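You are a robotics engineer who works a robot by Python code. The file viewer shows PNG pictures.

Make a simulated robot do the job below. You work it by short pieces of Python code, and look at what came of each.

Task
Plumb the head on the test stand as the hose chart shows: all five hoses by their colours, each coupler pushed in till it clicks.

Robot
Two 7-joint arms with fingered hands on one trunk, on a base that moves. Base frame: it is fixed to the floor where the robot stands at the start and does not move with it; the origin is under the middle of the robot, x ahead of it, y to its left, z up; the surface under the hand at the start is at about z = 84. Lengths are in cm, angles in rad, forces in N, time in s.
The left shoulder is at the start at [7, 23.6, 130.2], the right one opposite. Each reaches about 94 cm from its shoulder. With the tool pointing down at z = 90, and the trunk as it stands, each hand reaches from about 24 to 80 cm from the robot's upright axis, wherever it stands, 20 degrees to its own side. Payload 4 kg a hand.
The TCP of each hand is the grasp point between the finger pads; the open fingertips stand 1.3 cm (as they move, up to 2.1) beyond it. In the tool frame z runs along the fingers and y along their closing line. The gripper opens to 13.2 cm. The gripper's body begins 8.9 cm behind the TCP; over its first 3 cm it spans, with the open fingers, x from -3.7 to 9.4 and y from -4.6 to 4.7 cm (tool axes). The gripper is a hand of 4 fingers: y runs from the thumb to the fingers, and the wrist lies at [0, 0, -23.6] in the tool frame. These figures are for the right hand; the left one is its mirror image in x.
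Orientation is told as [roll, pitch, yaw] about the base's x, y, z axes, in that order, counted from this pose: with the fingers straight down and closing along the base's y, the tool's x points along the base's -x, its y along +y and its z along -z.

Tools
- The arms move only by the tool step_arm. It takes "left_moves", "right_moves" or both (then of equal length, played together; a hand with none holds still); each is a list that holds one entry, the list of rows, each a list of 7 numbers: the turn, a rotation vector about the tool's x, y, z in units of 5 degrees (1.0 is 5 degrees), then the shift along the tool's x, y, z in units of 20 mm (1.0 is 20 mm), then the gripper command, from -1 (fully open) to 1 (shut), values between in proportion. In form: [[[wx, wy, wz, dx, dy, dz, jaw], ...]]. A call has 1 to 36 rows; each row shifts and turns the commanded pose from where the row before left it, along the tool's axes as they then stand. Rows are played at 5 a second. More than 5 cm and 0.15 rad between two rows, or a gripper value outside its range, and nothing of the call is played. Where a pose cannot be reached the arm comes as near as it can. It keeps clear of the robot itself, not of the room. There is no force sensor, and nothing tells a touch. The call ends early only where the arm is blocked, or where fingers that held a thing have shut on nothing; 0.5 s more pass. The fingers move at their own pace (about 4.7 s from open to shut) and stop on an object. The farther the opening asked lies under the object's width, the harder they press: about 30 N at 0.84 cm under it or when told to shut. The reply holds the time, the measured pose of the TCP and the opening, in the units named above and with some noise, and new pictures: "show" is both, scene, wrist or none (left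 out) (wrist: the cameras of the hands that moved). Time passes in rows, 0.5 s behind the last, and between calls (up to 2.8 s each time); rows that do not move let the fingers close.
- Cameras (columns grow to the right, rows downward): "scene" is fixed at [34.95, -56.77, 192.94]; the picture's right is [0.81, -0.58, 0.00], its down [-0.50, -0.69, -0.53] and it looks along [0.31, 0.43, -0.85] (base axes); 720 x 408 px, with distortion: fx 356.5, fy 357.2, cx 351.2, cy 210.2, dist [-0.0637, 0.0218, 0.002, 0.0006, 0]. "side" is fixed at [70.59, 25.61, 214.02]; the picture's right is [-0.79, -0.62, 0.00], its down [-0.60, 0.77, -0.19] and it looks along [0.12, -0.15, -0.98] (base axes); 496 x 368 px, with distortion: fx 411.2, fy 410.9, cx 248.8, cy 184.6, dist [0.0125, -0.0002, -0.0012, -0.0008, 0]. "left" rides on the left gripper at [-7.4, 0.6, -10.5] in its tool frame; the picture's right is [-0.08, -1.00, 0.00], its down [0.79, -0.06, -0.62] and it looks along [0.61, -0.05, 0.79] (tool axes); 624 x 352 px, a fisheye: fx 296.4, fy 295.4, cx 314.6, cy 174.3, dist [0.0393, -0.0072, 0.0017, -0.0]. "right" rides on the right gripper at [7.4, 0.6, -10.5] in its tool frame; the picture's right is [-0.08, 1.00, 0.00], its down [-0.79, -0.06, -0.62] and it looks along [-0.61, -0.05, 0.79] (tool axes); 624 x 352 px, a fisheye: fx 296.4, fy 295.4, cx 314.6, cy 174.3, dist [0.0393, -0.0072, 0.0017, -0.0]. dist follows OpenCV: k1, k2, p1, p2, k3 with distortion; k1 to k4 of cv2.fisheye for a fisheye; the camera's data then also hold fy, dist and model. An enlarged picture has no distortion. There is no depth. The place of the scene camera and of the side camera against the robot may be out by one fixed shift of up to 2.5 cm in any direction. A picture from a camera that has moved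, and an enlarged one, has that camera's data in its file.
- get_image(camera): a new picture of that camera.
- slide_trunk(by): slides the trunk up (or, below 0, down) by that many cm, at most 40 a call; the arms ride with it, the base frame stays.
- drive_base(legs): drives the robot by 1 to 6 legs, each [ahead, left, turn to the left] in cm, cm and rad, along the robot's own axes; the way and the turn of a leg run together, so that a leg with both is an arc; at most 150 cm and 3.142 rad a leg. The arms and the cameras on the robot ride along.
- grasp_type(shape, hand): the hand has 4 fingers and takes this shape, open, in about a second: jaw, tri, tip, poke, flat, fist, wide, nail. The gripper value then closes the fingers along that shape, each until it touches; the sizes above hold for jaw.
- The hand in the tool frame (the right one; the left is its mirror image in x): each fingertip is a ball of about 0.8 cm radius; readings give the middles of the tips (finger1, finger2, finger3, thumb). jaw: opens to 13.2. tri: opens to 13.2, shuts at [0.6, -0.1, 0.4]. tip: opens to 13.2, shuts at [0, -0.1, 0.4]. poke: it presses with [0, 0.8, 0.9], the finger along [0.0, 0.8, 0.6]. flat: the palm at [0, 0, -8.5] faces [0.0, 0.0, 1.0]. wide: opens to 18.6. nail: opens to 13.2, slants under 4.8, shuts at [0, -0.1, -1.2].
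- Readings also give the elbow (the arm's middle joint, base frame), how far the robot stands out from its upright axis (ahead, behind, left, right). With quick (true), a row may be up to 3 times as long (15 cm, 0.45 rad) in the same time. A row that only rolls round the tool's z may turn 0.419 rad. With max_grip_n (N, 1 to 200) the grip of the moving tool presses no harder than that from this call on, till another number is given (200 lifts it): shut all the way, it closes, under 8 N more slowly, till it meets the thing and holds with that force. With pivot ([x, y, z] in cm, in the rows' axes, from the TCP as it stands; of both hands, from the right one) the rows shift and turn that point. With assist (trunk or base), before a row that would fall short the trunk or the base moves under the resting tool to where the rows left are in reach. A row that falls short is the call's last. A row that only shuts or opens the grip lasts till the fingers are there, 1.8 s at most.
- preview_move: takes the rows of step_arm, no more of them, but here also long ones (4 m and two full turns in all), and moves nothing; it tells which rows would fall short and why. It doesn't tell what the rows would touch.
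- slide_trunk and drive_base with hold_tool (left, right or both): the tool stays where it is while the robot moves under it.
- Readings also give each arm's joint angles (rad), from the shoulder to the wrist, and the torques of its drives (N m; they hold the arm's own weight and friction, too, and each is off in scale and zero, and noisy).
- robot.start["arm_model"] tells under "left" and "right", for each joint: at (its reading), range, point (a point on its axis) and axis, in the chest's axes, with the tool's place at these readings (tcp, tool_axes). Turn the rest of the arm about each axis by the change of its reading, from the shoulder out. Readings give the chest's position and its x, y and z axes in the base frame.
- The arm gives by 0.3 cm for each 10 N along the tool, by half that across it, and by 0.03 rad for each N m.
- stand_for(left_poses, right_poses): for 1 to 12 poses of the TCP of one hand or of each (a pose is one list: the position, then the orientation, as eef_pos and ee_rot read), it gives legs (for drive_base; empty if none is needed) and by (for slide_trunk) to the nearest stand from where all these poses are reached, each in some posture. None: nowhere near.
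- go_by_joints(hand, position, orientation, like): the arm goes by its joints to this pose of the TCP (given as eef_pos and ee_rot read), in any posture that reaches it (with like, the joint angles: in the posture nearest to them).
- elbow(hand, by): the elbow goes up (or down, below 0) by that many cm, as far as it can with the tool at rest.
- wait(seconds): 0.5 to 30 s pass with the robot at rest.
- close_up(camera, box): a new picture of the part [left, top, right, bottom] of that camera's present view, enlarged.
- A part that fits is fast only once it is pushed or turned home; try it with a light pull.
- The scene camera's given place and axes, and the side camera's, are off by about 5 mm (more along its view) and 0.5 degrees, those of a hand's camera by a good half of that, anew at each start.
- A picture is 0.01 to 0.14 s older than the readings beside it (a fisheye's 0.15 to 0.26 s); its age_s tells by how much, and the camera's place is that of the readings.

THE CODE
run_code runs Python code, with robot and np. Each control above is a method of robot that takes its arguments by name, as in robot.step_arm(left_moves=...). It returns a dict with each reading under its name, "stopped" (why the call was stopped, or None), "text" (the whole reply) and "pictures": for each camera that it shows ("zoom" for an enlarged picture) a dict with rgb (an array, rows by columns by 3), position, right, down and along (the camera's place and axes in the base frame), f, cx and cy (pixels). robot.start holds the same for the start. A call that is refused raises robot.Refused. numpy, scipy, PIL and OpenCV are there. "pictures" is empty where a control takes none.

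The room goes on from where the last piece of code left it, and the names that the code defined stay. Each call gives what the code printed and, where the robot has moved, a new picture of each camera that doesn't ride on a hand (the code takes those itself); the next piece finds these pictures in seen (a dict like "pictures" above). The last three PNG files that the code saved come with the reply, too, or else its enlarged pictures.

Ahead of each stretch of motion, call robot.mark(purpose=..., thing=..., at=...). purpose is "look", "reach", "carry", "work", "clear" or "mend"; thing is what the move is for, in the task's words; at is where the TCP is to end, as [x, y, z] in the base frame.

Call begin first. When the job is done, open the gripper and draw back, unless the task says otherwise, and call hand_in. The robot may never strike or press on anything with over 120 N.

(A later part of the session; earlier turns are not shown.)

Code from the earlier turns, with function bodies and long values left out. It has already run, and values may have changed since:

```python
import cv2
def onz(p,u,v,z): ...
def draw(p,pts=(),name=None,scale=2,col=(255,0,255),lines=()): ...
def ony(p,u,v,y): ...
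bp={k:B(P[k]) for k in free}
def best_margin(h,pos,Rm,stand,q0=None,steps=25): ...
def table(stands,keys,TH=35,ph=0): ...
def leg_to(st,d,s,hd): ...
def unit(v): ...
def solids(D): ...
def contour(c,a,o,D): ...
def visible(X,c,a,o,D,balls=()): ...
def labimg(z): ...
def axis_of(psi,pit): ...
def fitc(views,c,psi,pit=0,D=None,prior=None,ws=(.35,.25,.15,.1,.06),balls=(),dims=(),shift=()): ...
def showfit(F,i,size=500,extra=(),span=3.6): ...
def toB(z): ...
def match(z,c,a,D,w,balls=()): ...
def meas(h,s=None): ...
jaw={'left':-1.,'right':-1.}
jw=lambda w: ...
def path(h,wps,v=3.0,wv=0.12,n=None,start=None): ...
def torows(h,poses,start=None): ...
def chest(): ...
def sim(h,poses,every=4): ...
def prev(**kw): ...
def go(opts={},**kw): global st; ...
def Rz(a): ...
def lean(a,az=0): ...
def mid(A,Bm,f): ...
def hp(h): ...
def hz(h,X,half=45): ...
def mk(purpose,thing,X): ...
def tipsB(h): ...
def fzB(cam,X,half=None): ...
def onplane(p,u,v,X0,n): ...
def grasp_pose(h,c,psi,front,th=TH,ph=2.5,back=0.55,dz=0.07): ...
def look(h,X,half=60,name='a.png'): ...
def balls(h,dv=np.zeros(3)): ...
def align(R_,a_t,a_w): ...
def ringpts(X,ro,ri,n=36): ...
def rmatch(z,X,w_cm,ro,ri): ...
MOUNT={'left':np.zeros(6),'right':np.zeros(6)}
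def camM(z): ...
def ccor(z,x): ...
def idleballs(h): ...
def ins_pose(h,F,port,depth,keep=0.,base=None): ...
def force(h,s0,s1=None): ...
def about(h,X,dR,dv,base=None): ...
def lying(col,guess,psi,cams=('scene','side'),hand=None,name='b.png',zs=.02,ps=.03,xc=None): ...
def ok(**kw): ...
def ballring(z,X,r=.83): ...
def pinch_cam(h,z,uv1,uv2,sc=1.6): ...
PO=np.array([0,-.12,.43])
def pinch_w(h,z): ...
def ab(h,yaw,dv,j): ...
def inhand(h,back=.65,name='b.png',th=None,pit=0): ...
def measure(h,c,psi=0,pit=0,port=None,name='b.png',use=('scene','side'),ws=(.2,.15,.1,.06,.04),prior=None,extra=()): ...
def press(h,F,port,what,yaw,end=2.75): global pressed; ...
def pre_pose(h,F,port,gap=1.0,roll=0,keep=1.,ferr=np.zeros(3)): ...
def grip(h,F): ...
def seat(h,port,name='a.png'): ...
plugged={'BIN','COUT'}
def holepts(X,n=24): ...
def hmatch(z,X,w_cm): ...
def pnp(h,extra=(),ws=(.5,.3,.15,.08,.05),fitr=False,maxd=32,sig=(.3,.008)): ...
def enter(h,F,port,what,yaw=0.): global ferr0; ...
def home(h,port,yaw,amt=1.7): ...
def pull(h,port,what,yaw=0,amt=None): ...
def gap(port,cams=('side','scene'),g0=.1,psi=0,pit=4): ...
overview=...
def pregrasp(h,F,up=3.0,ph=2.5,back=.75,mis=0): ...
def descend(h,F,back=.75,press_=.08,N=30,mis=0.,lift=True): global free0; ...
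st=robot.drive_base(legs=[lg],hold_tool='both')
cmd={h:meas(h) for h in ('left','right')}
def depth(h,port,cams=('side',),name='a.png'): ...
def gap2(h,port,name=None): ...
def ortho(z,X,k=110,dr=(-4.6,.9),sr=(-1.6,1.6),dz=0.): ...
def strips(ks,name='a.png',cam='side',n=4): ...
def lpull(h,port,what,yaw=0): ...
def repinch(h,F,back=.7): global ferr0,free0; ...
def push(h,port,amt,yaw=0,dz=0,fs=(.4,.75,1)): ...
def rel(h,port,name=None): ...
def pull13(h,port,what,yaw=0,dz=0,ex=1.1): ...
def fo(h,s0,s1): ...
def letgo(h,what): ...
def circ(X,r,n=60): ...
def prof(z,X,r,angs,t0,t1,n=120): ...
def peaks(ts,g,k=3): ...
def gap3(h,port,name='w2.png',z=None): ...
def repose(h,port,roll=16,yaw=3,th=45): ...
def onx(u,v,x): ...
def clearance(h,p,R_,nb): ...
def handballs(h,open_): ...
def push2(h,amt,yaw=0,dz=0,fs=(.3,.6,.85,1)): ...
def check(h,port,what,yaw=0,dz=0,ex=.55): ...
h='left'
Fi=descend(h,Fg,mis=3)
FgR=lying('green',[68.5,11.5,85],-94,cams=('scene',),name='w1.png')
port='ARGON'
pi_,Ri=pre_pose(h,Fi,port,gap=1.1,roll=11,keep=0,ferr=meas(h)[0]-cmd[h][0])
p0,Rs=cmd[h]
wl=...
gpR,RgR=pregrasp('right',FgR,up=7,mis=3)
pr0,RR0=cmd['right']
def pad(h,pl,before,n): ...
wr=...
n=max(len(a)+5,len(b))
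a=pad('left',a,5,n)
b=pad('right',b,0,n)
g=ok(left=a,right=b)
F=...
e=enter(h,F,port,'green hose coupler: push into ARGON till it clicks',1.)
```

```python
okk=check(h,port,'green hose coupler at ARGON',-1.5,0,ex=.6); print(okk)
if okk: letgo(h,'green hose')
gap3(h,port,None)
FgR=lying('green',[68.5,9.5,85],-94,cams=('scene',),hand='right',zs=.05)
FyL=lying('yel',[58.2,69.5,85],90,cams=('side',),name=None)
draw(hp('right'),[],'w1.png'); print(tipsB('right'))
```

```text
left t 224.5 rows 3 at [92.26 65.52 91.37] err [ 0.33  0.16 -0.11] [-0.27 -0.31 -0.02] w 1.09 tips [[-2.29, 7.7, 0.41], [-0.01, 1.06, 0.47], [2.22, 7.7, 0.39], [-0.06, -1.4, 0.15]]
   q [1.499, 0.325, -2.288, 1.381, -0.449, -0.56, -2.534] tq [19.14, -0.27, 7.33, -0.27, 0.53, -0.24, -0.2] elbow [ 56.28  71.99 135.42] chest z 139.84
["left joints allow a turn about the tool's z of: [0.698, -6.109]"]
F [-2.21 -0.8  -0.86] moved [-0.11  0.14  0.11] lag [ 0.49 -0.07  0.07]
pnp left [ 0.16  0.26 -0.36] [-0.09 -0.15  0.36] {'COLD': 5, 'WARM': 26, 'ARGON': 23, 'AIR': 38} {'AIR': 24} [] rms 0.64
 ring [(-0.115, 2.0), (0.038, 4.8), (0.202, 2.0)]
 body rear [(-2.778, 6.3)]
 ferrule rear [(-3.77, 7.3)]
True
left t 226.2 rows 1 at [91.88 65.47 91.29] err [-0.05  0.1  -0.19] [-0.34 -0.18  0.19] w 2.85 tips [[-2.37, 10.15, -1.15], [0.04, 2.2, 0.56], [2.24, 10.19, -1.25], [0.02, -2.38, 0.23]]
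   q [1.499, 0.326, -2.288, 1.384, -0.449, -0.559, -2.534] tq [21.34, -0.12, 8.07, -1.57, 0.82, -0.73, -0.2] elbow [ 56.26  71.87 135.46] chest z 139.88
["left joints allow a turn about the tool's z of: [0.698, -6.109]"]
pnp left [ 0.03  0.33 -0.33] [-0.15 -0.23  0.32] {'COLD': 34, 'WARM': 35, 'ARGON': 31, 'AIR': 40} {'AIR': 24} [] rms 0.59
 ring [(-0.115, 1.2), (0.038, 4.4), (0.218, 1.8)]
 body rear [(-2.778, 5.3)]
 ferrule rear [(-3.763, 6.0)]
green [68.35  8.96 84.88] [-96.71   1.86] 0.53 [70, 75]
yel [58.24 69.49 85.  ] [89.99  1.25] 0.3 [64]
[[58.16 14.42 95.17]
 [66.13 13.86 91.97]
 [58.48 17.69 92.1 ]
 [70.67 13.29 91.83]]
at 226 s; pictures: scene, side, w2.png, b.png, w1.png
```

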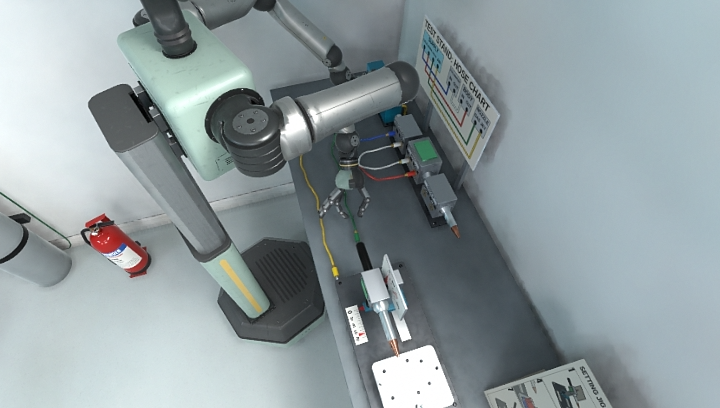

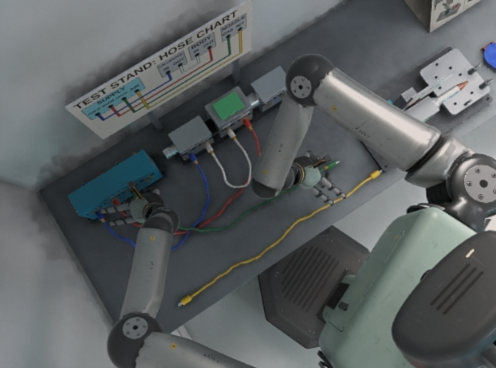

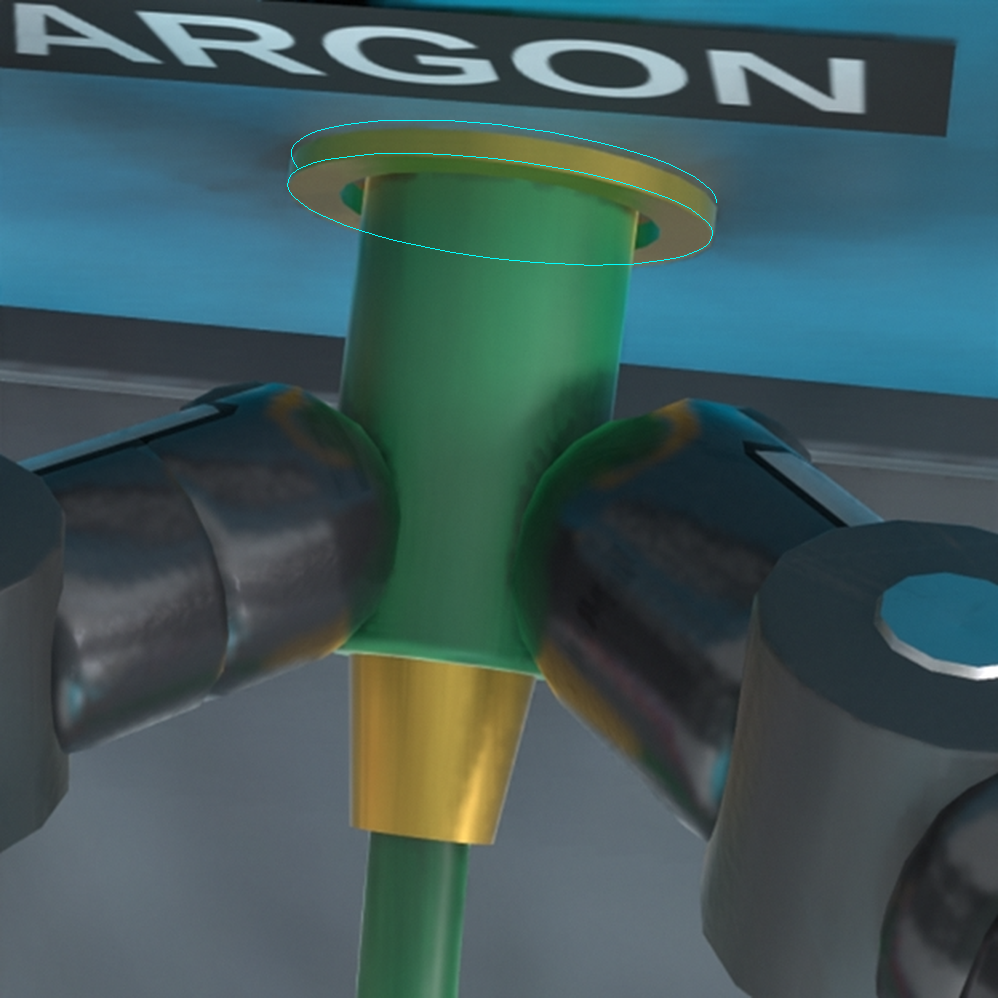

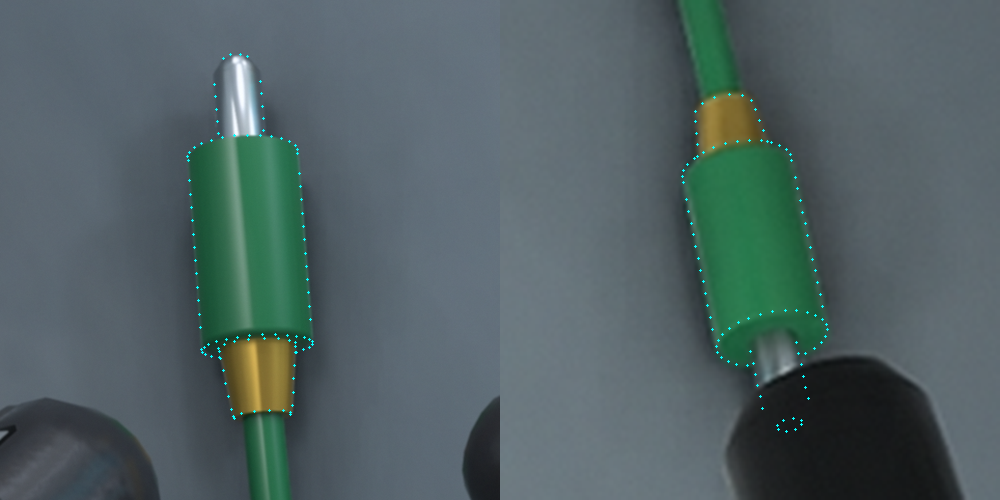

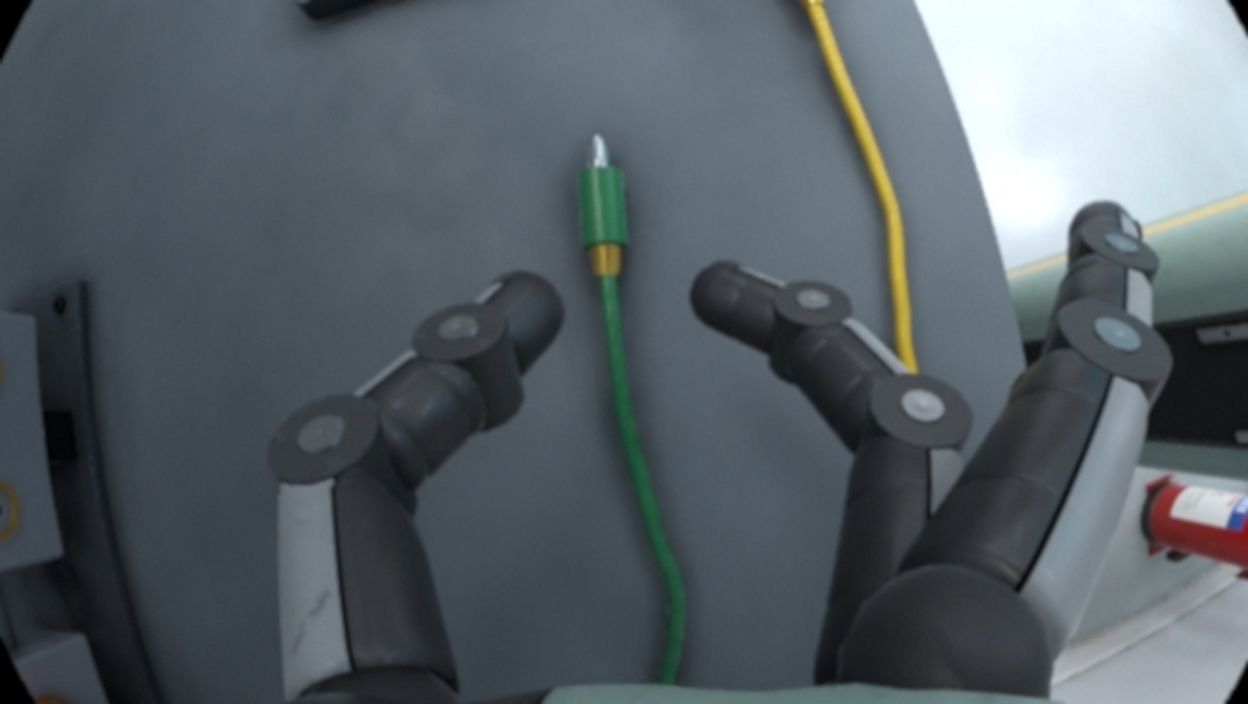

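```python
zc=ccor(hp('right'),MOUNT['right'])
for uv in ((816,10),(860,125),(893,215),(900,300),(909,370)): print(onz(zc,uv[0]/2,uv[1]/2,84.5))
def trace(col,z,zh=84.55,step=1):
    hsv=cv2.cvtColor(np.asarray(z['rgb']),cv2.COLOR_RGB2HSV).astype(int); H,S,V=hsv[...,0],hsv[...,1],hsv[...,2]
    m={'yel':(H>20)&(H<32)&(S>150)&(V>70),'green':(H>55)&(H<80)&(S>110)&(V>35),'red':((H<6)|(H>172))&(S>130),'blue':(H>108)&(H<125)&(S>130)}[col]
    vv,uu=np.nonzero(m); return np.array([onz(z,u,v,zh) for u,v in zip(uu[::step],vv[::step])])
Y=trace('yel',fzB('side',np.array([58,14,84.5]),45),step=3)
for s_ in range(6,24,1):
    m=abs(Y[:,1]-s_)<.5
    if m.sum(): print(s_,Y[m,0].mean().round(2),end='; ')
for th,ph in ((42,2.5),(42,5),(36,4),(33,4)):
    TH=th; gp,Rg=pregrasp('right',FgR,up=0,ph=ph,mis=3); print('\n',th,ph,gp+Rg@PO,[gp+Rg@np.array(t) for t in ([-2.3,10.2,-1.2],[-2.3,8.8,-.15],[-2.3,7.7,.4])])
TH=42
```

```text
[58.    1.52 84.5 ]
[57.81  7.05 84.5 ]
[57.52 10.86 84.5 ]
[58.1  14.11 84.5 ]
[58.33 16.73 84.5 ]
6 58.05; 7 57.9; 8 57.78; 9 57.69; 10 60.1; 11 67.15; 12 57.8; 13 57.96; 14 58.09; 15 58.16; 17 58.34; 18 58.38; 19 58.52; 20 58.68; 21 58.77; 22 58.8; 23 58.77; 
 42 2.5 [68.34  9.72 84.89] [array([58.64, 14.22, 85.01]), array([59.86, 13.3 , 84.17]), array([60.87, 12.76, 83.71])]

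 42 5 [68.34  9.72 84.89] [array([58.65, 14.22, 85.46]), array([59.84, 13.31, 84.57]), array([60.82, 12.76, 84.06])]

 36 4 [68.34  9.72 84.89] [array([58.67, 14.24, 85.58]), array([59.88, 13.4 , 84.63]), array([60.88, 12.91, 84.11])]

 33 4 [68.34  9.72 84.89] [array([58.68, 14.23, 85.72]), array([59.9 , 13.45, 84.75]), array([60.9 , 12.97, 84.21])]
at 226 s; pictures: 1506_zoom.png
```

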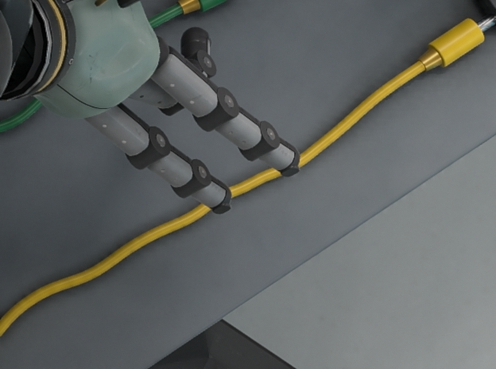

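```python
TH=39; gpR,RgR=pregrasp('right',FgR,up=3.1,ph=4.5,mis=4)
TH=42; gpL,RgL=pregrasp('left',FyL,up=3,mis=4); pl0,RL0=cmd['left']
wl=[(pl0+[-.3,0,3.],RL0,None),(np.array([84.,67.,96.5]),mid(RL0,RgL,.18),None),(np.array([64.,69.,93.5]),mid(RL0,RgL,.85),None),(gpL,RgL,None)]
a=path('left',wl); n=len(a); b=pad('right',path('right',[(gpR,RgR,None)],n=7),0,n)
sim('left',a); g=ok(left=a,right=b); print(n,g)
if g:
    mk('reach','green hose, free coupler (left hand goes to the yellow hose)',gpR); go(left=a,right=b)
    FgR=lying('green',FgR['c'],np.degrees(FgR['psi']),(),hand='right',zs=.3); print(tipsB('right'))
    FyL=lying('yel',FyL['c'],np.degrees(FyL['psi']),(),hand='left',zs=.3,name='w1.png')
```

```text
0 [ 1.52  0.35 -2.25  1.4  -0.49 -0.56 -2.55] err 0.000 elbow [ 55.93  72.34 136.07] wrist [ 74.9   61.57 118.2 ]
4 [ 1.46  0.51 -2.01  1.71 -0.95 -0.9  -2.09] err 0.000 elbow [ 52.09  76.29 134.91] wrist [ 70.17  59.25 121.59]
8 [ 1.53  0.3  -2.21  1.78 -1.45 -0.78 -1.01] err 0.000 elbow [ 57.07  70.89 136.54] wrist [ 68.56  51.48 119.63]
12 [ 1.59  0.12 -2.43  1.82 -1.47 -0.45 -0.36] err 0.000 elbow [ 60.03  66.06 138.01] wrist [ 65.9   48.36 116.87]
16 [ 1.44  0.12 -2.45  1.76 -1.47 -0.39 -0.07] err 0.000 elbow [ 59.33  65.96 132.83] wrist [ 63.45  48.26 111.28]
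17 True
left t 230.1 rows 17 at [58.08 68.54 88.3 ] err [ 0.02  0.1  -0.03] [-0.06 -0.16  0.06] w 2.84 tips [[-2.37, 10.15, -1.15], [0.04, 2.2, 0.56], [2.24, 10.19, -1.25], [-0.03, -2.32, 0.23]]
   q [1.482, 0.052, -2.55, 1.784, -1.375, -0.333, -0.026] tq [15.62, -0.14, 5.0, 1.5, -1.14, 0.01, -0.13] elbow [ 60.29  63.91 134.47] chest z 140.11
right t 230.1 rows 17 at [68.26  9.9  88.22] err [-0.04 -0.1  -0.11] [ 0.04 -0.23 -0.09] w 2.79 tips [[2.27, 10.25, -1.34], [-0.05, 2.15, 0.45], [-2.22, 10.25, -1.26], [-0.06, -2.42, 0.38]]
   q [1.491, 0.284, -2.477, 1.841, -1.243, 0.089, 0.492] tq [17.78, -0.35, 3.12, 1.54, -1.29, 0.45, -0.07] elbow [ 80.45  12.78 135.05] chest z 140.11
["left joints allow a turn about the tool's z of: [2.967, -2.967]", "right joints allow a turn about the tool's z of: [2.443, -3.491]"]
green [68.26  9.01 84.98] [-96.81   0.42] 0.44 [66]
[[58.23 10.88 91.45]
 [66.08 10.07 88.  ]
 [58.66 14.3  88.57]
 [70.57  9.27 87.71]]
yel [58.28 69.29 84.97] [90.31  2.21] 0.72 [66]
at 230 s; pictures: scene, side, b.png, w1.png
```

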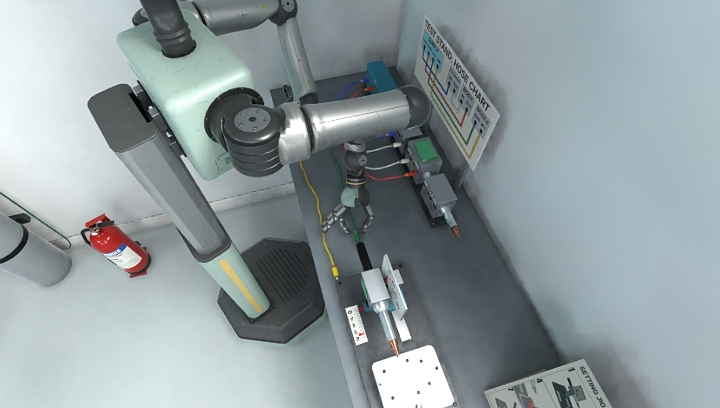

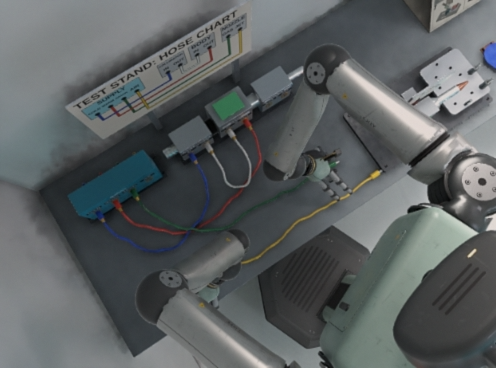

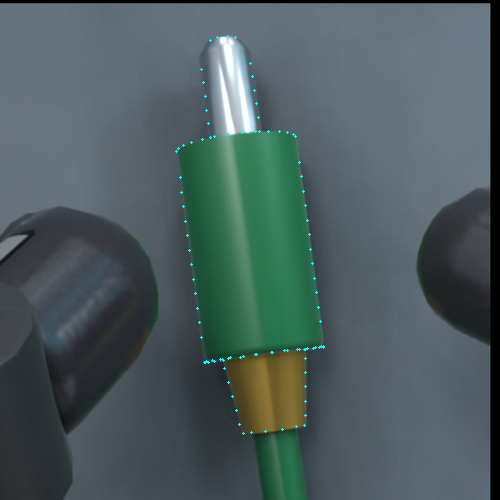

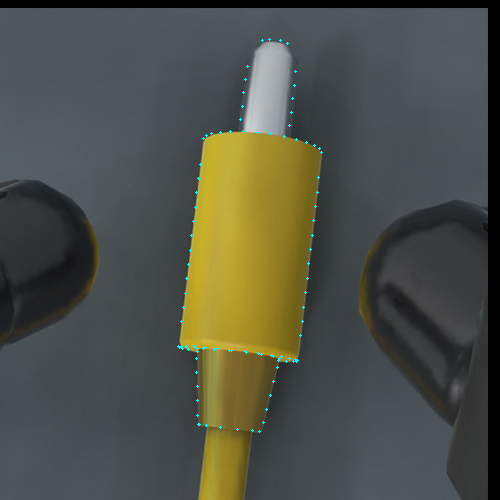

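```python
h='right'; TH=39
mk('reach','green hose, free coupler',cmd[h][0]-[0,0,3]); Fi=descend(h,FgR,mis=4)
port='GAS'
pi_,Ri=pre_pose(h,Fi,port,gap=1.1,roll=0,keep=0,ferr=meas(h)[0]-cmd[h][0]); p0,Rs=cmd[h]
wr=[(np.array([72.,12.,91.5]),mid(Rs,Ri,.2),1.),(np.array([84.,15.3,92.]),mid(Rs,Ri,.85),1.),(pi_,Ri,1.)]
b=path(h,wr); sim(h,b); print(len(b),ok(right=b))
```

```text
correct [ 0.05  0.1  -3.05] -0.10517573609312869
right t 234.3 rows 11 at [68.33 10.13 87.79] err [-0.02  0.02 -0.09] [ 0.14 -0.33  0.09] w 1.18 tips [[2.29, 7.86, 0.32], [-0.07, 0.8, 0.45], [-2.28, 8.34, 0.27], [0.08, -1.69, 0.3]]
   q [1.477, 0.284, -2.47, 1.822, -1.25, 0.084, 0.483] tq [17.37, -0.79, 2.92, 1.84, -1.32, 0.53, -0.15] elbow [ 80.43  12.88 134.47] chest z 140.1
["right joints allow a turn about the tool's z of: [2.443, -3.491]"]
F [-0.48 -0.34 -0.09]
in hand [68.48  9.01 87.21] [-95.     0.58] rms 0.44 [45] pinch back 0.65 up 0.39
0 [ 1.48  0.28 -2.44  1.82 -1.3   0.08  0.43] err 0.000 elbow [ 80.43  12.84 134.56] wrist [ 72.96  29.7  113.23]
4 [ 1.51  0.22 -2.38  1.89 -1.46 -0.13  0.17] err 0.000 elbow [ 80.15  15.16 135.8 ] wrist [ 70.23  32.5  115.89]
8 [ 1.54  0.2  -2.44  1.96 -1.47 -0.43 -0.12] err 0.000 elbow [ 80.08  15.78 136.47] wrist [ 68.46  31.15 115.89]
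12 [ 1.57  0.4  -2.48  2.   -1.28 -0.82 -0.75] err 0.000 elbow [ 81.22   8.63 137.72] wrist [ 72.8   25.31 116.6 ]
14 [ 1.6   0.57 -2.49  1.96 -0.97 -0.92 -1.27] err 0.000 elbow [ 81.02   2.92 138.57] wrist [ 76.97  20.73 117.09]
15 True
at 234 s; pictures: scene, side, b.png
```

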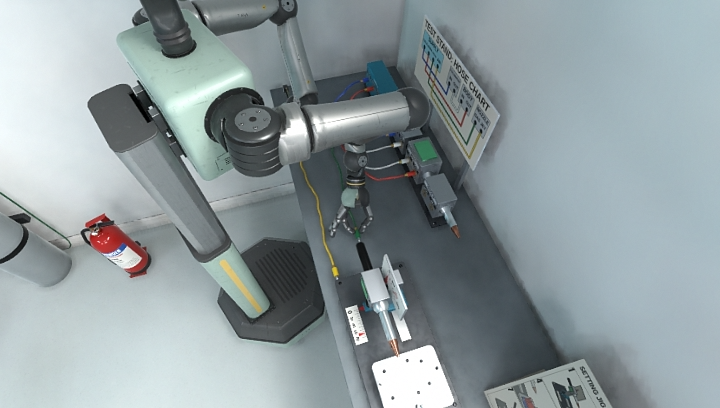

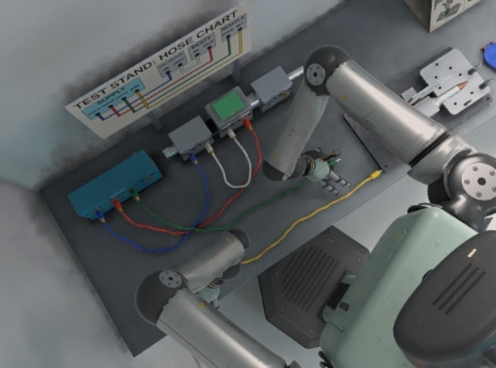

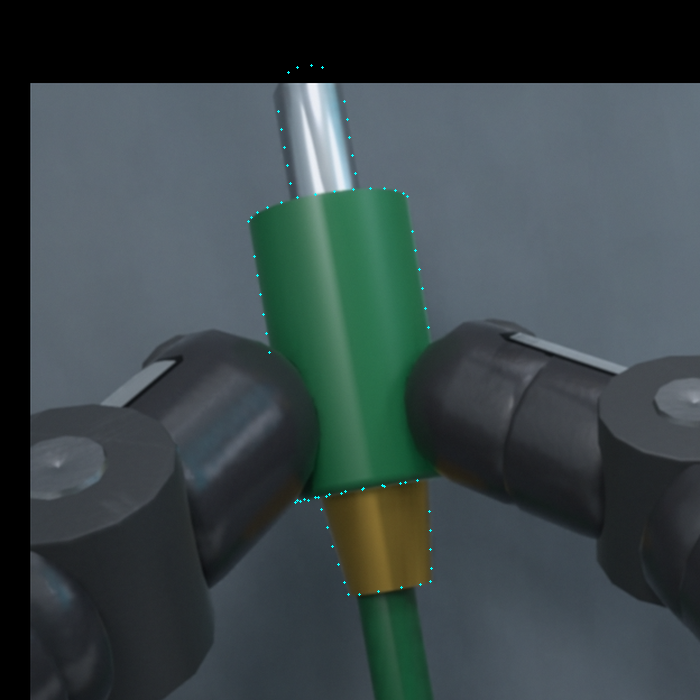

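```python
mk('carry','green hose coupler to GAS',pi_); go(right=b); free0=st
F=measure(h,bp[port]-[3.9,0,0],port=port,use=(),ws=(.35,.3,.2,.15,.1,.06,.04),prior=[1,1,.3,.3,.15]); grip(h,F); print(tipsB(h))
```

```text
right t 238.1 rows 15 at [89.47 15.51 91.36] err [-0.03 -0.02 -0.  ] [ 0.1  -0.17 -0.15] w 0.01 tips [[2.29, 10.19, -1.23], [-0.01, 0.5, 0.6], [-2.3, 10.16, -1.29], [-0.06, -1.22, 0.43]]
   q [1.639, 0.524, -2.559, 1.983, -0.956, -0.909, -1.203] tq [18.76, 0.01, 3.57, 1.06, -0.56, -0.43, 0.01] elbow [ 81.25   4.41 139.49] chest z 139.88
STOPPED stopped in row 15 (right hand): the held thing left the tool; the commanded pose is now the measured one
time: 238.1
left_eef_pos: [77.16, 45.92, 88.33]
left_ee_rot: [0.055, -0.731, 1.272]
left_width: 2.84
left_shape: tip
left_fingertips: [[-2.37, 10.15, -1.15], [0.04, 2.2, 0.56], [2.24, 10.19, -1.25], [-0.03, -2.32, 0.23]]
left_joint angles: [1.484, 0.054, -2.548, 1.787, -1.375, -0.333, -0.026]
left_joint torques: [16.53, 0.32, 4.33, 0.98, -1.21, -0.12, -0.21]
left_elbow: [78.15, 41.25, 134.36]
right_eef_pos: [89.66, -14.39, 91.36]
right_ee_rot: [0.099, 0.671, 2.769]
right_width: 0.01
right_shape: tip
right_fingertips: [[2.29, 10.19, -1.23], [-0.01, 0.5, 0.6], [-2.3, 10.16, -1.29], [-0.06, -1.22, 0.43]]
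right_joint angles: [1.639, 0.524, -2.559, 1.983, -0.956, -0.909, -1.203]
right_joint torques: [18.76, 0.01, 3.57, 1.06, -0.56, -0.43, 0.01]
right_elbow: [78.28, -22.22, 139.49]
right joints allow a turn about the tool's z of: [6.283, -1.745]
trunk travel left (down, up): [-88.0, 6.0]
robot x, y, heading: [37.95, 15.1, 0.059]
stands out: [52.2, 28.8, 33.8, 47.5]
chest position: [38.56, 15.07, 139.88]
chest axes: [[0.9984, 0.0572, -0.0037], [-0.0572, 0.9984, 0.0006], [0.0037, -0.0004, 1.0]]
stopped in row 15 (right hand): the held thing left the tool; the commanded pose is now the measured one
["right joints allow a turn about the tool's z of: [6.283, -1.745]", 'stopped in row 15 (right hand): the held thing left the tool; the commanded pose is now the measured one']
pnp right [ 0.1  -0.   -0.06] [-0.29  0.02 -0.03] {'BIN': 27, 'BOUT': 24, 'GAS': 52, 'JET': 50} {'GAS': 24, 'JET': 24} [] rms 0.75
fit [91.11 16.05 90.7 ] [0.3  0.01] rms 0.25 [1] tip [-0.56  0.31  0.02]
pinch back 1.35 up 0.41
[[89.46  5.48 94.53]
 [89.78 14.94 90.92]
 [85.83  5.67 91.72]
 [89.82 16.66 90.89]]
at 238 s; pictures: scene, side, b.png
```

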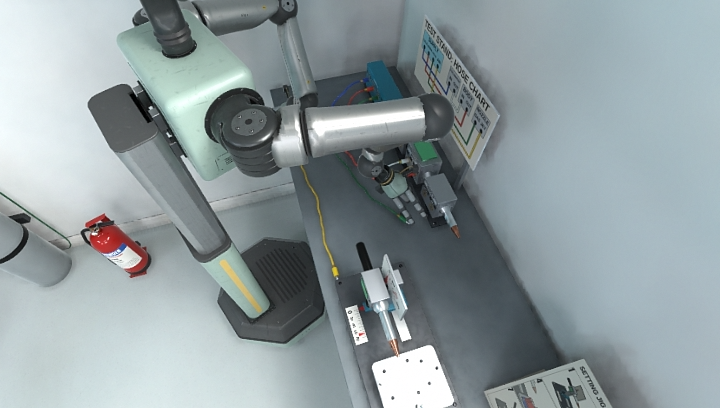

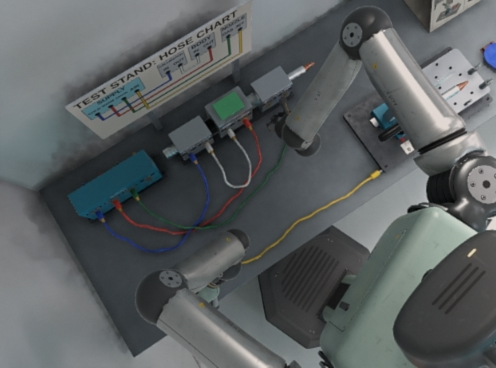

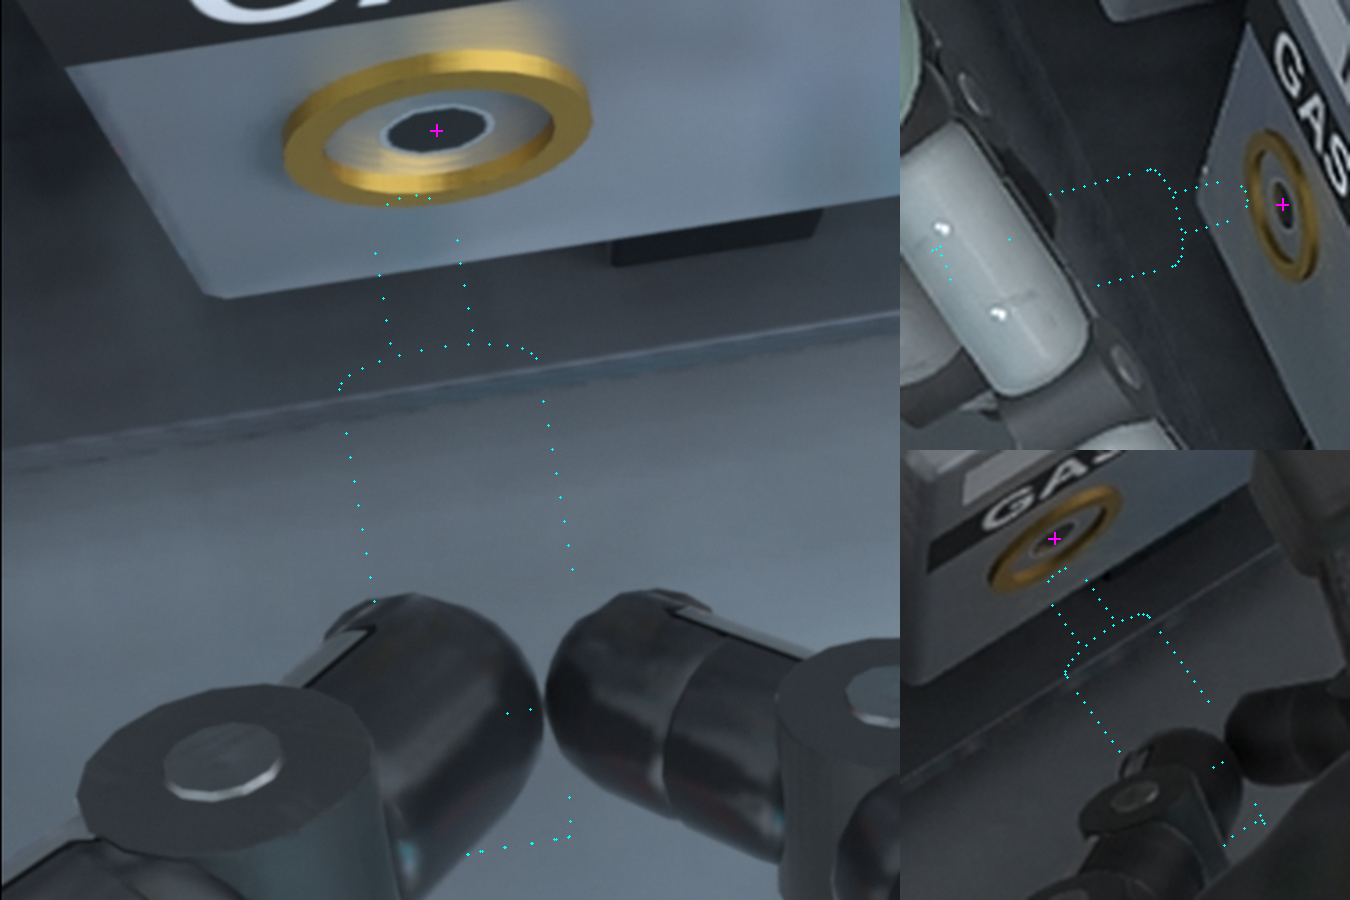

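```python
for k in ('left','right'): cmd[k]=meas(k)
zc=ccor(hp('right'),MOUNT['right']); draw(zc,[],'w1.png')
draw(fzB('scene',np.array([84,10,85.]),45),[],'w2.png',1.6)
overview([80,22,86],80);
```

```text
at 238 s; pictures: w1.png, w2.png, c.png
```

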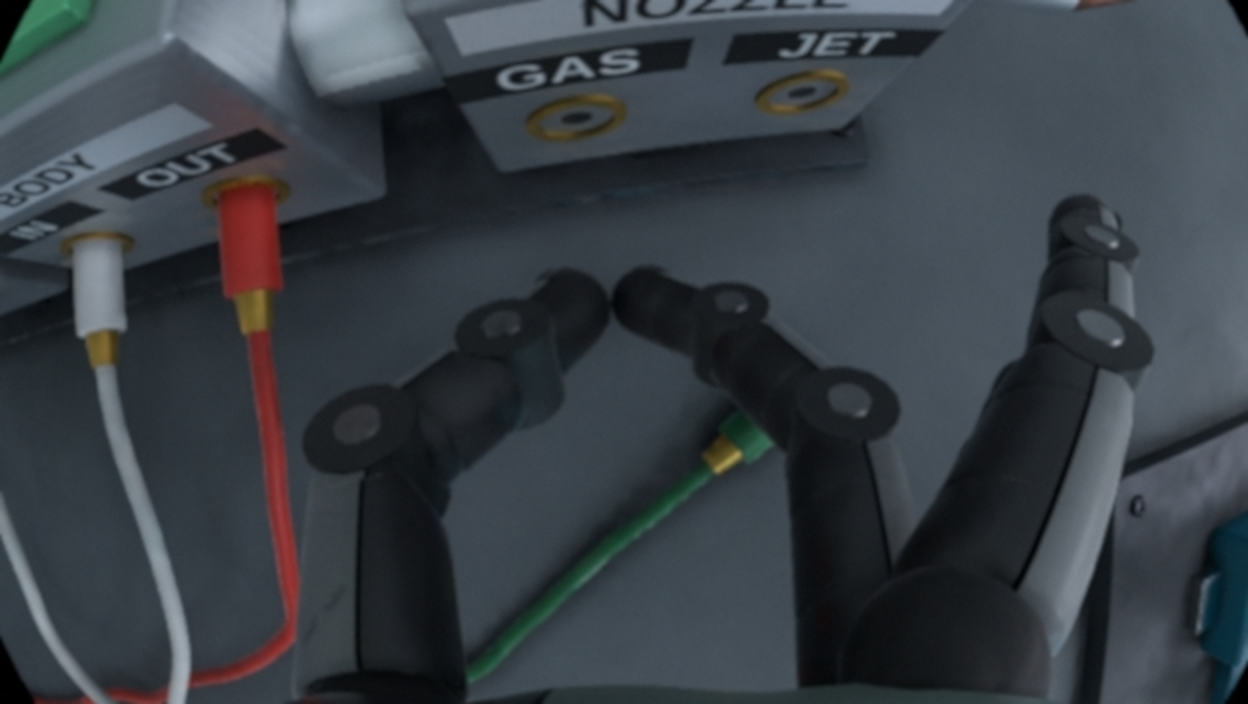

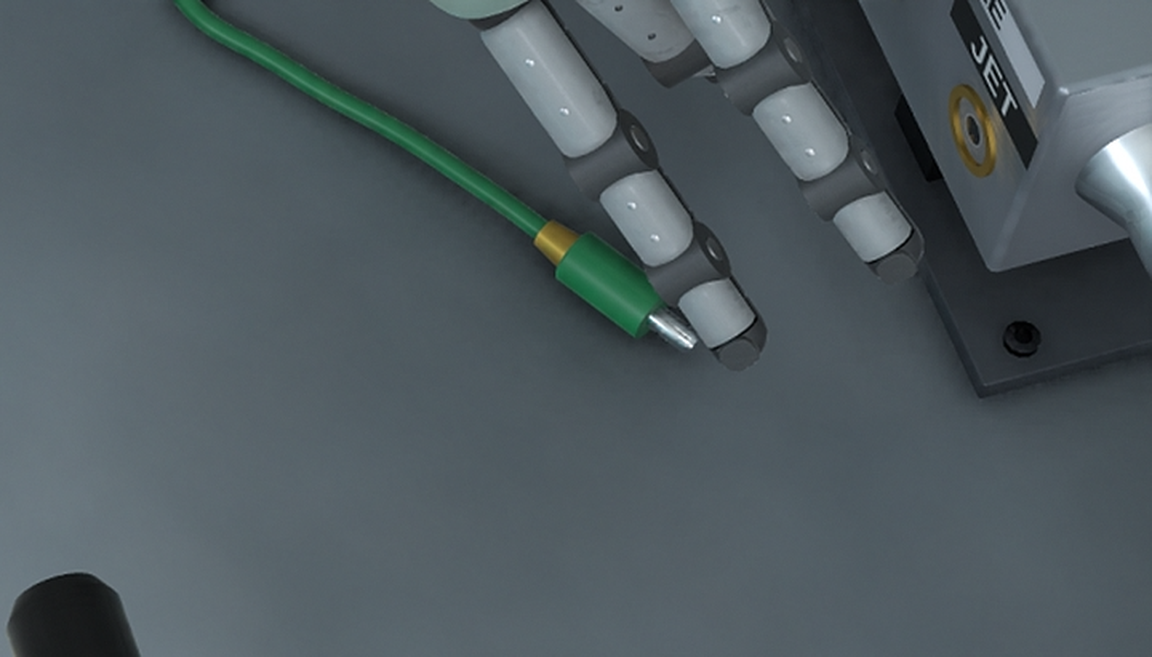

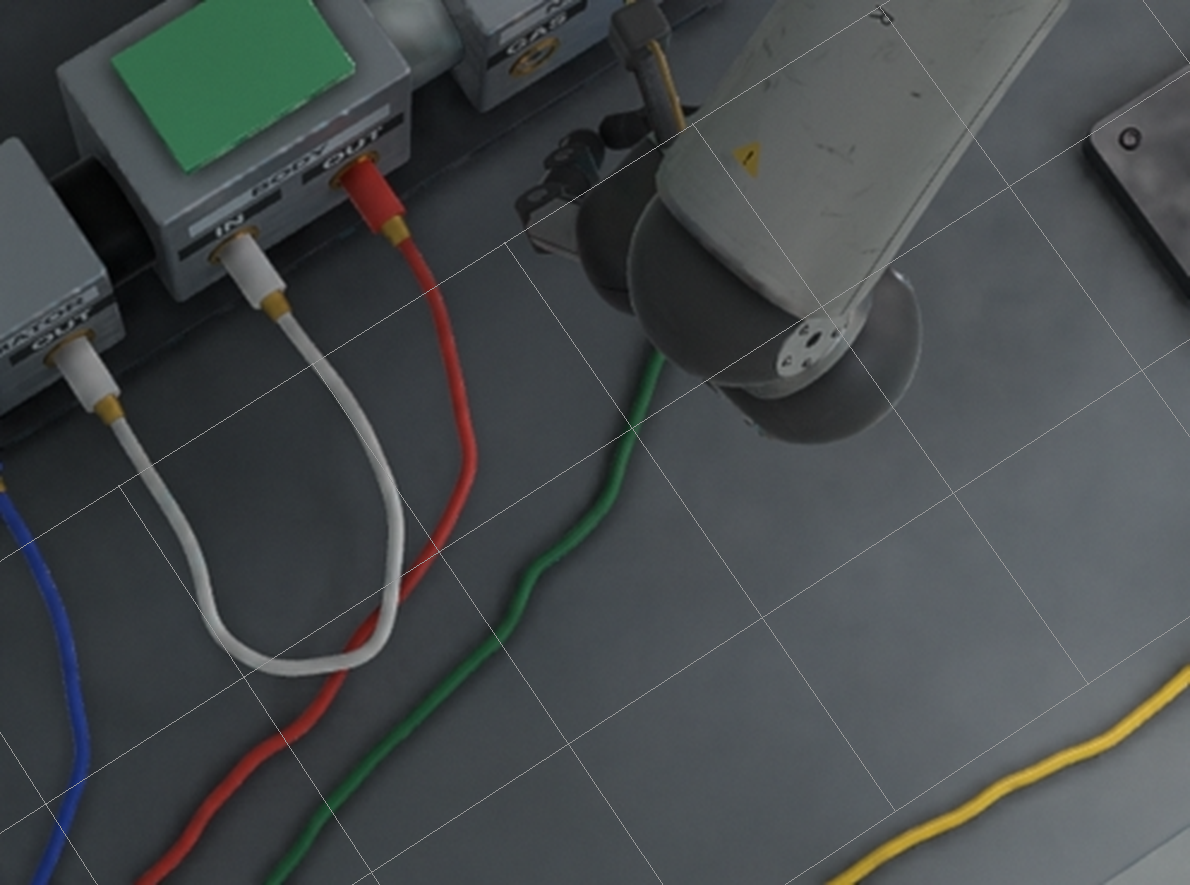

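```python
FgR=lying('green',[86,11,85],-62,cams=('scene',),name='w1.png')
TH=42; gpR,RgR=pregrasp('right',FgR,up=3.0,ph=2.0,mis=1.5); p0,Rs=cmd[h]; jaw[h]=jw(2.8)
b=path(h,[((p0+gpR)/2+[-.5,0,1.],mid(Rs,RgR,.55),None),(gpR,RgR,None)])
print(gpR,[ (gpR-[0,0,3]+RgR@c).round(1) for c,r,nm in handballs(h,True)[:15:2]])
sim(h,b); g=ok(right=b); print(len(b),g)
if g and FgR['n'][0]>45:
    mk('mend','green hose, dropped coupler',gpR-[0,0,3]); go(right=b)
    FgR=lying('green',FgR['c'],np.degrees(FgR['psi']),(),hand='right',zs=.3); print(tipsB('right'))
```

```text
green [85.65 11.12 85.  ] [-58.88  -0.46] 0.24 [54]
[84.94 11.91 88.33] [array([87.3, 12.9, 84.9]), array([87.3, 13.7, 85.6]), array([87.3, 14.4, 86.3]), array([87.4, 15. , 86.9]), array([87.7, 16.4, 88. ]), array([87.9, 17. , 88.5]), array([86.5, 18. , 90.2]), array([85.2, 19. , 91.9])]
0 [ 1.59  0.54 -2.48  1.96 -1.07 -0.9  -1.12] err 0.000 elbow [ 81.25   4.22 138.08] wrist [ 76.5   22.06 116.77]
4 [ 1.48  0.38 -2.35  1.81 -1.47 -0.64 -0.47] err 0.000 elbow [ 80.95   9.71 134.53] wrist [ 75.6   28.9  114.57]
8 [ 1.42  0.29 -2.37  1.6  -1.47 -0.36 -0.22] err 0.000 elbow [ 80.29  12.66 132.68] wrist [ 78.    31.29 111.64]
9 True
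right t 240.4 rows 9 at [84.81 11.76 88.42] err [-0.13 -0.15  0.09] [ 0.05 -0.02 -0.33] w 2.59 tips [[2.29, 10.19, -1.23], [-0.02, 2.15, 0.6], [-2.3, 10.16, -1.29], [-0.08, -2.32, 0.44]]
   q [1.443, 0.276, -2.409, 1.613, -1.438, -0.342, -0.197] tq [19.32, 0.36, 3.98, -0.8, -1.65, 0.05, -0.11] elbow [ 79.81  13.01 133.39] chest z 140.12
["right joints allow a turn about the tool's z of: [3.142, -2.793]"]
green [85.6  11.2  84.89] [-60.17   0.8 ] 0.65 [68]
[[76.43  6.05 91.21]
 [83.11 10.36 88.03]
 [74.68  9.02 88.19]
 [86.93 12.68 87.96]]
at 240 s; pictures: scene, side, w1.png, b.png
```

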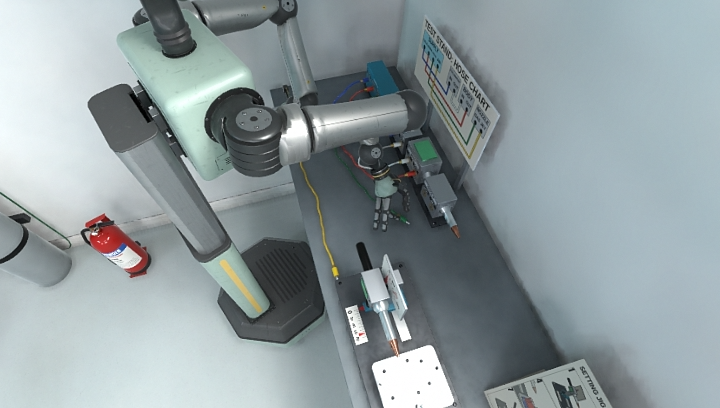

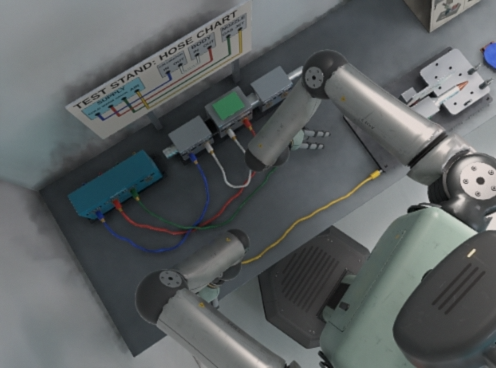

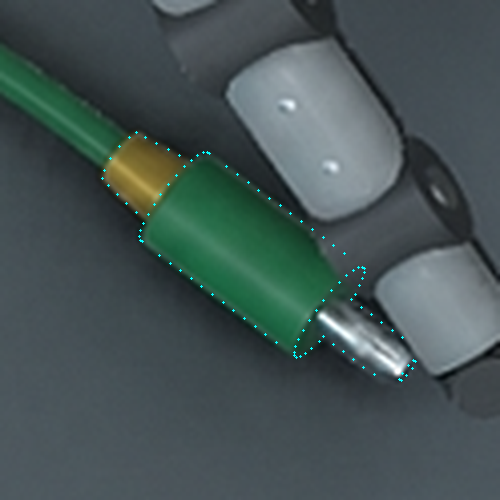

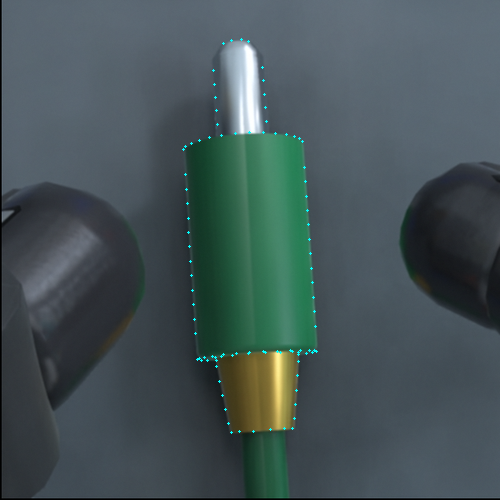

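```python
Fi=descend(h,FgR,mis=1.5,press_=.1,back=.7,lift=False); print(tipsB(h))
draw(fzB('scene',Fi['c'],22),[],'w2.png',1.4)
```

```text
correct [-0.08  0.18 -3.2 ] -1.2909114944735105
right t 243.7 rows 9 at [85.   12.01 85.46] err [ 0.13 -0.09  0.33] [-0.25  0.25  0.21] w 1.04 tips [[2.37, 8.0, 0.23], [-0.02, 0.76, 0.38], [-2.32, 9.19, -0.45], [-0.01, -1.67, 0.29]]
   q [1.374, 0.241, -2.416, 1.496, -1.401, -0.34, -0.236] tq [15.55, 0.49, 3.18, 0.42, 0.75, 0.48, 0.03] elbow [ 79.34  14.04 131.2 ] chest z 140.04
["right joints allow a turn about the tool's z of: [3.142, -2.793]"]
F [ -0.1   -0.68 -12.27]
in hand [85.6  11.38 84.93] [-58.99   1.2 ] rms 0.38 [46] pinch back 0.65 up 0.23
[[78.94  6.54 87.2 ]
 [84.43 11.43 85.2 ]
 [75.92  9.38 84.61]
 [86.54 12.64 85.17]]
at 244 s; pictures: scene, side, b.png, w2.png
```

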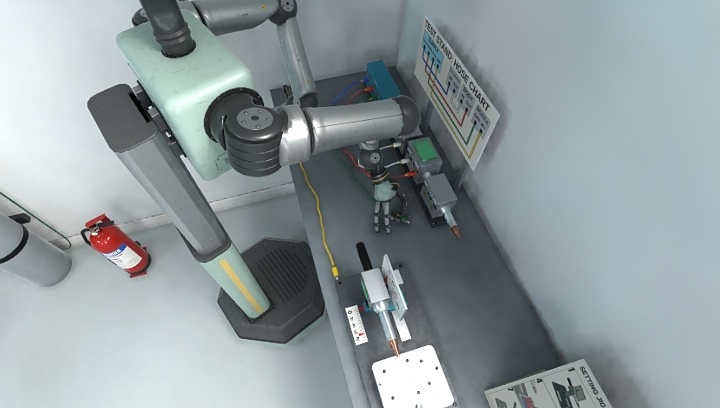

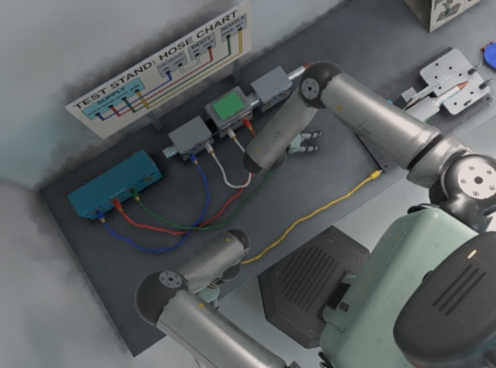

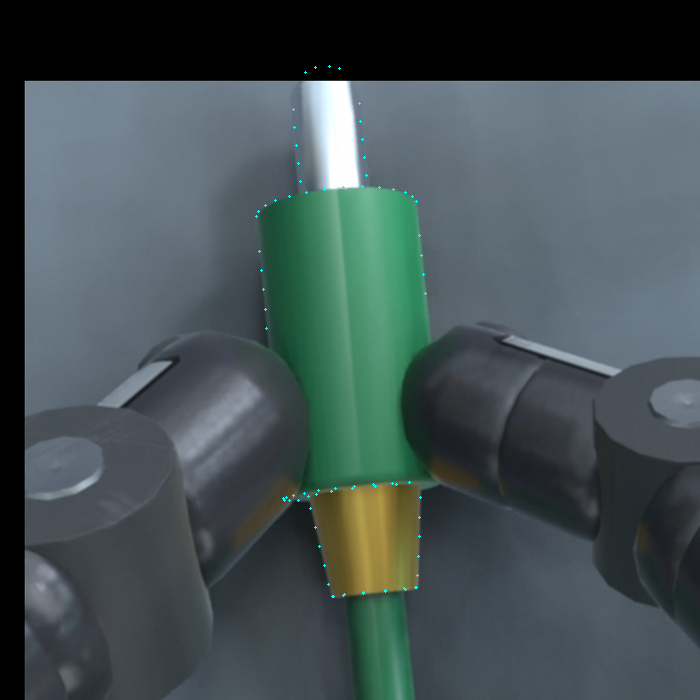

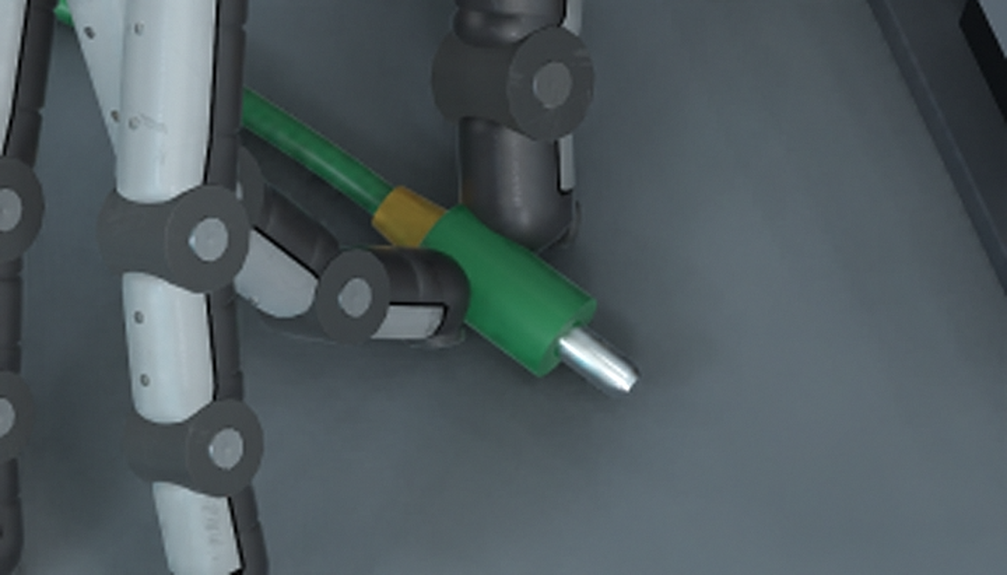

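```python
pi_,Ri=pre_pose(h,Fi,port,gap=1.1,roll=-2,keep=0); pi_=pi_+[0,0,.1]; p0,Rs=cmd[h]
wr=[(p0+[0,0,2.2],Rs,1.),(np.array([86.6,13.8,90.3]),mid(Rs,Ri,.5),1.),(pi_,Ri,1.)]
b=path(h,wr,v=1.8,wv=.1); print(len(b)); assert ok(right=b)
mk('carry','green hose coupler to GAS',pi_); go(right=b); free0=st
F=measure(h,bp[port]-[3.9,0,0],port=port,use=(),ws=(.35,.3,.2,.15,.1,.06,.04),prior=[1,1,.3,.3,.15]); grip(h,F); print(tipsB(h))
```

```text
13
right t 247.3 rows 13 at [89.67 15.57 91.5 ] err [-0.06  0.    0.16] [ 0.11 -0.31 -0.02] w 0.97 tips [[2.21, 7.81, 0.46], [0.06, 0.91, 0.42], [-2.28, 7.68, 0.44], [-0.02, -1.79, 0.23]]
   q [1.621, 0.56, -2.562, 1.998, -0.894, -1.005, -1.307] tq [17.43, -0.42, 4.0, 0.85, -0.61, -0.53, -0.05] elbow [ 81.     2.99 138.78] chest z 139.97
["right joints allow a turn about the tool's z of: [6.283, -1.571]"]
pnp right [-0.01 -0.08  0.01] [-0.27 -0.05  0.04] {'BIN': 28, 'BOUT': 24, 'GAS': 55, 'JET': 54} {'GAS': 24, 'JET': 24} [] rms 0.79
fit [90.68 15.8  90.75] [-0.87  2.21] rms 0.52 [51] tip [-1.    0.01  0.17]
pinch back 0.69 up 0.34
[[91.28  7.78 93.14]
 [89.95 14.63 91.29]
 [87.88  7.86 90.2 ]
 [89.89 17.34 91.19]]
at 248 s; pictures: scene, side, b.png
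```

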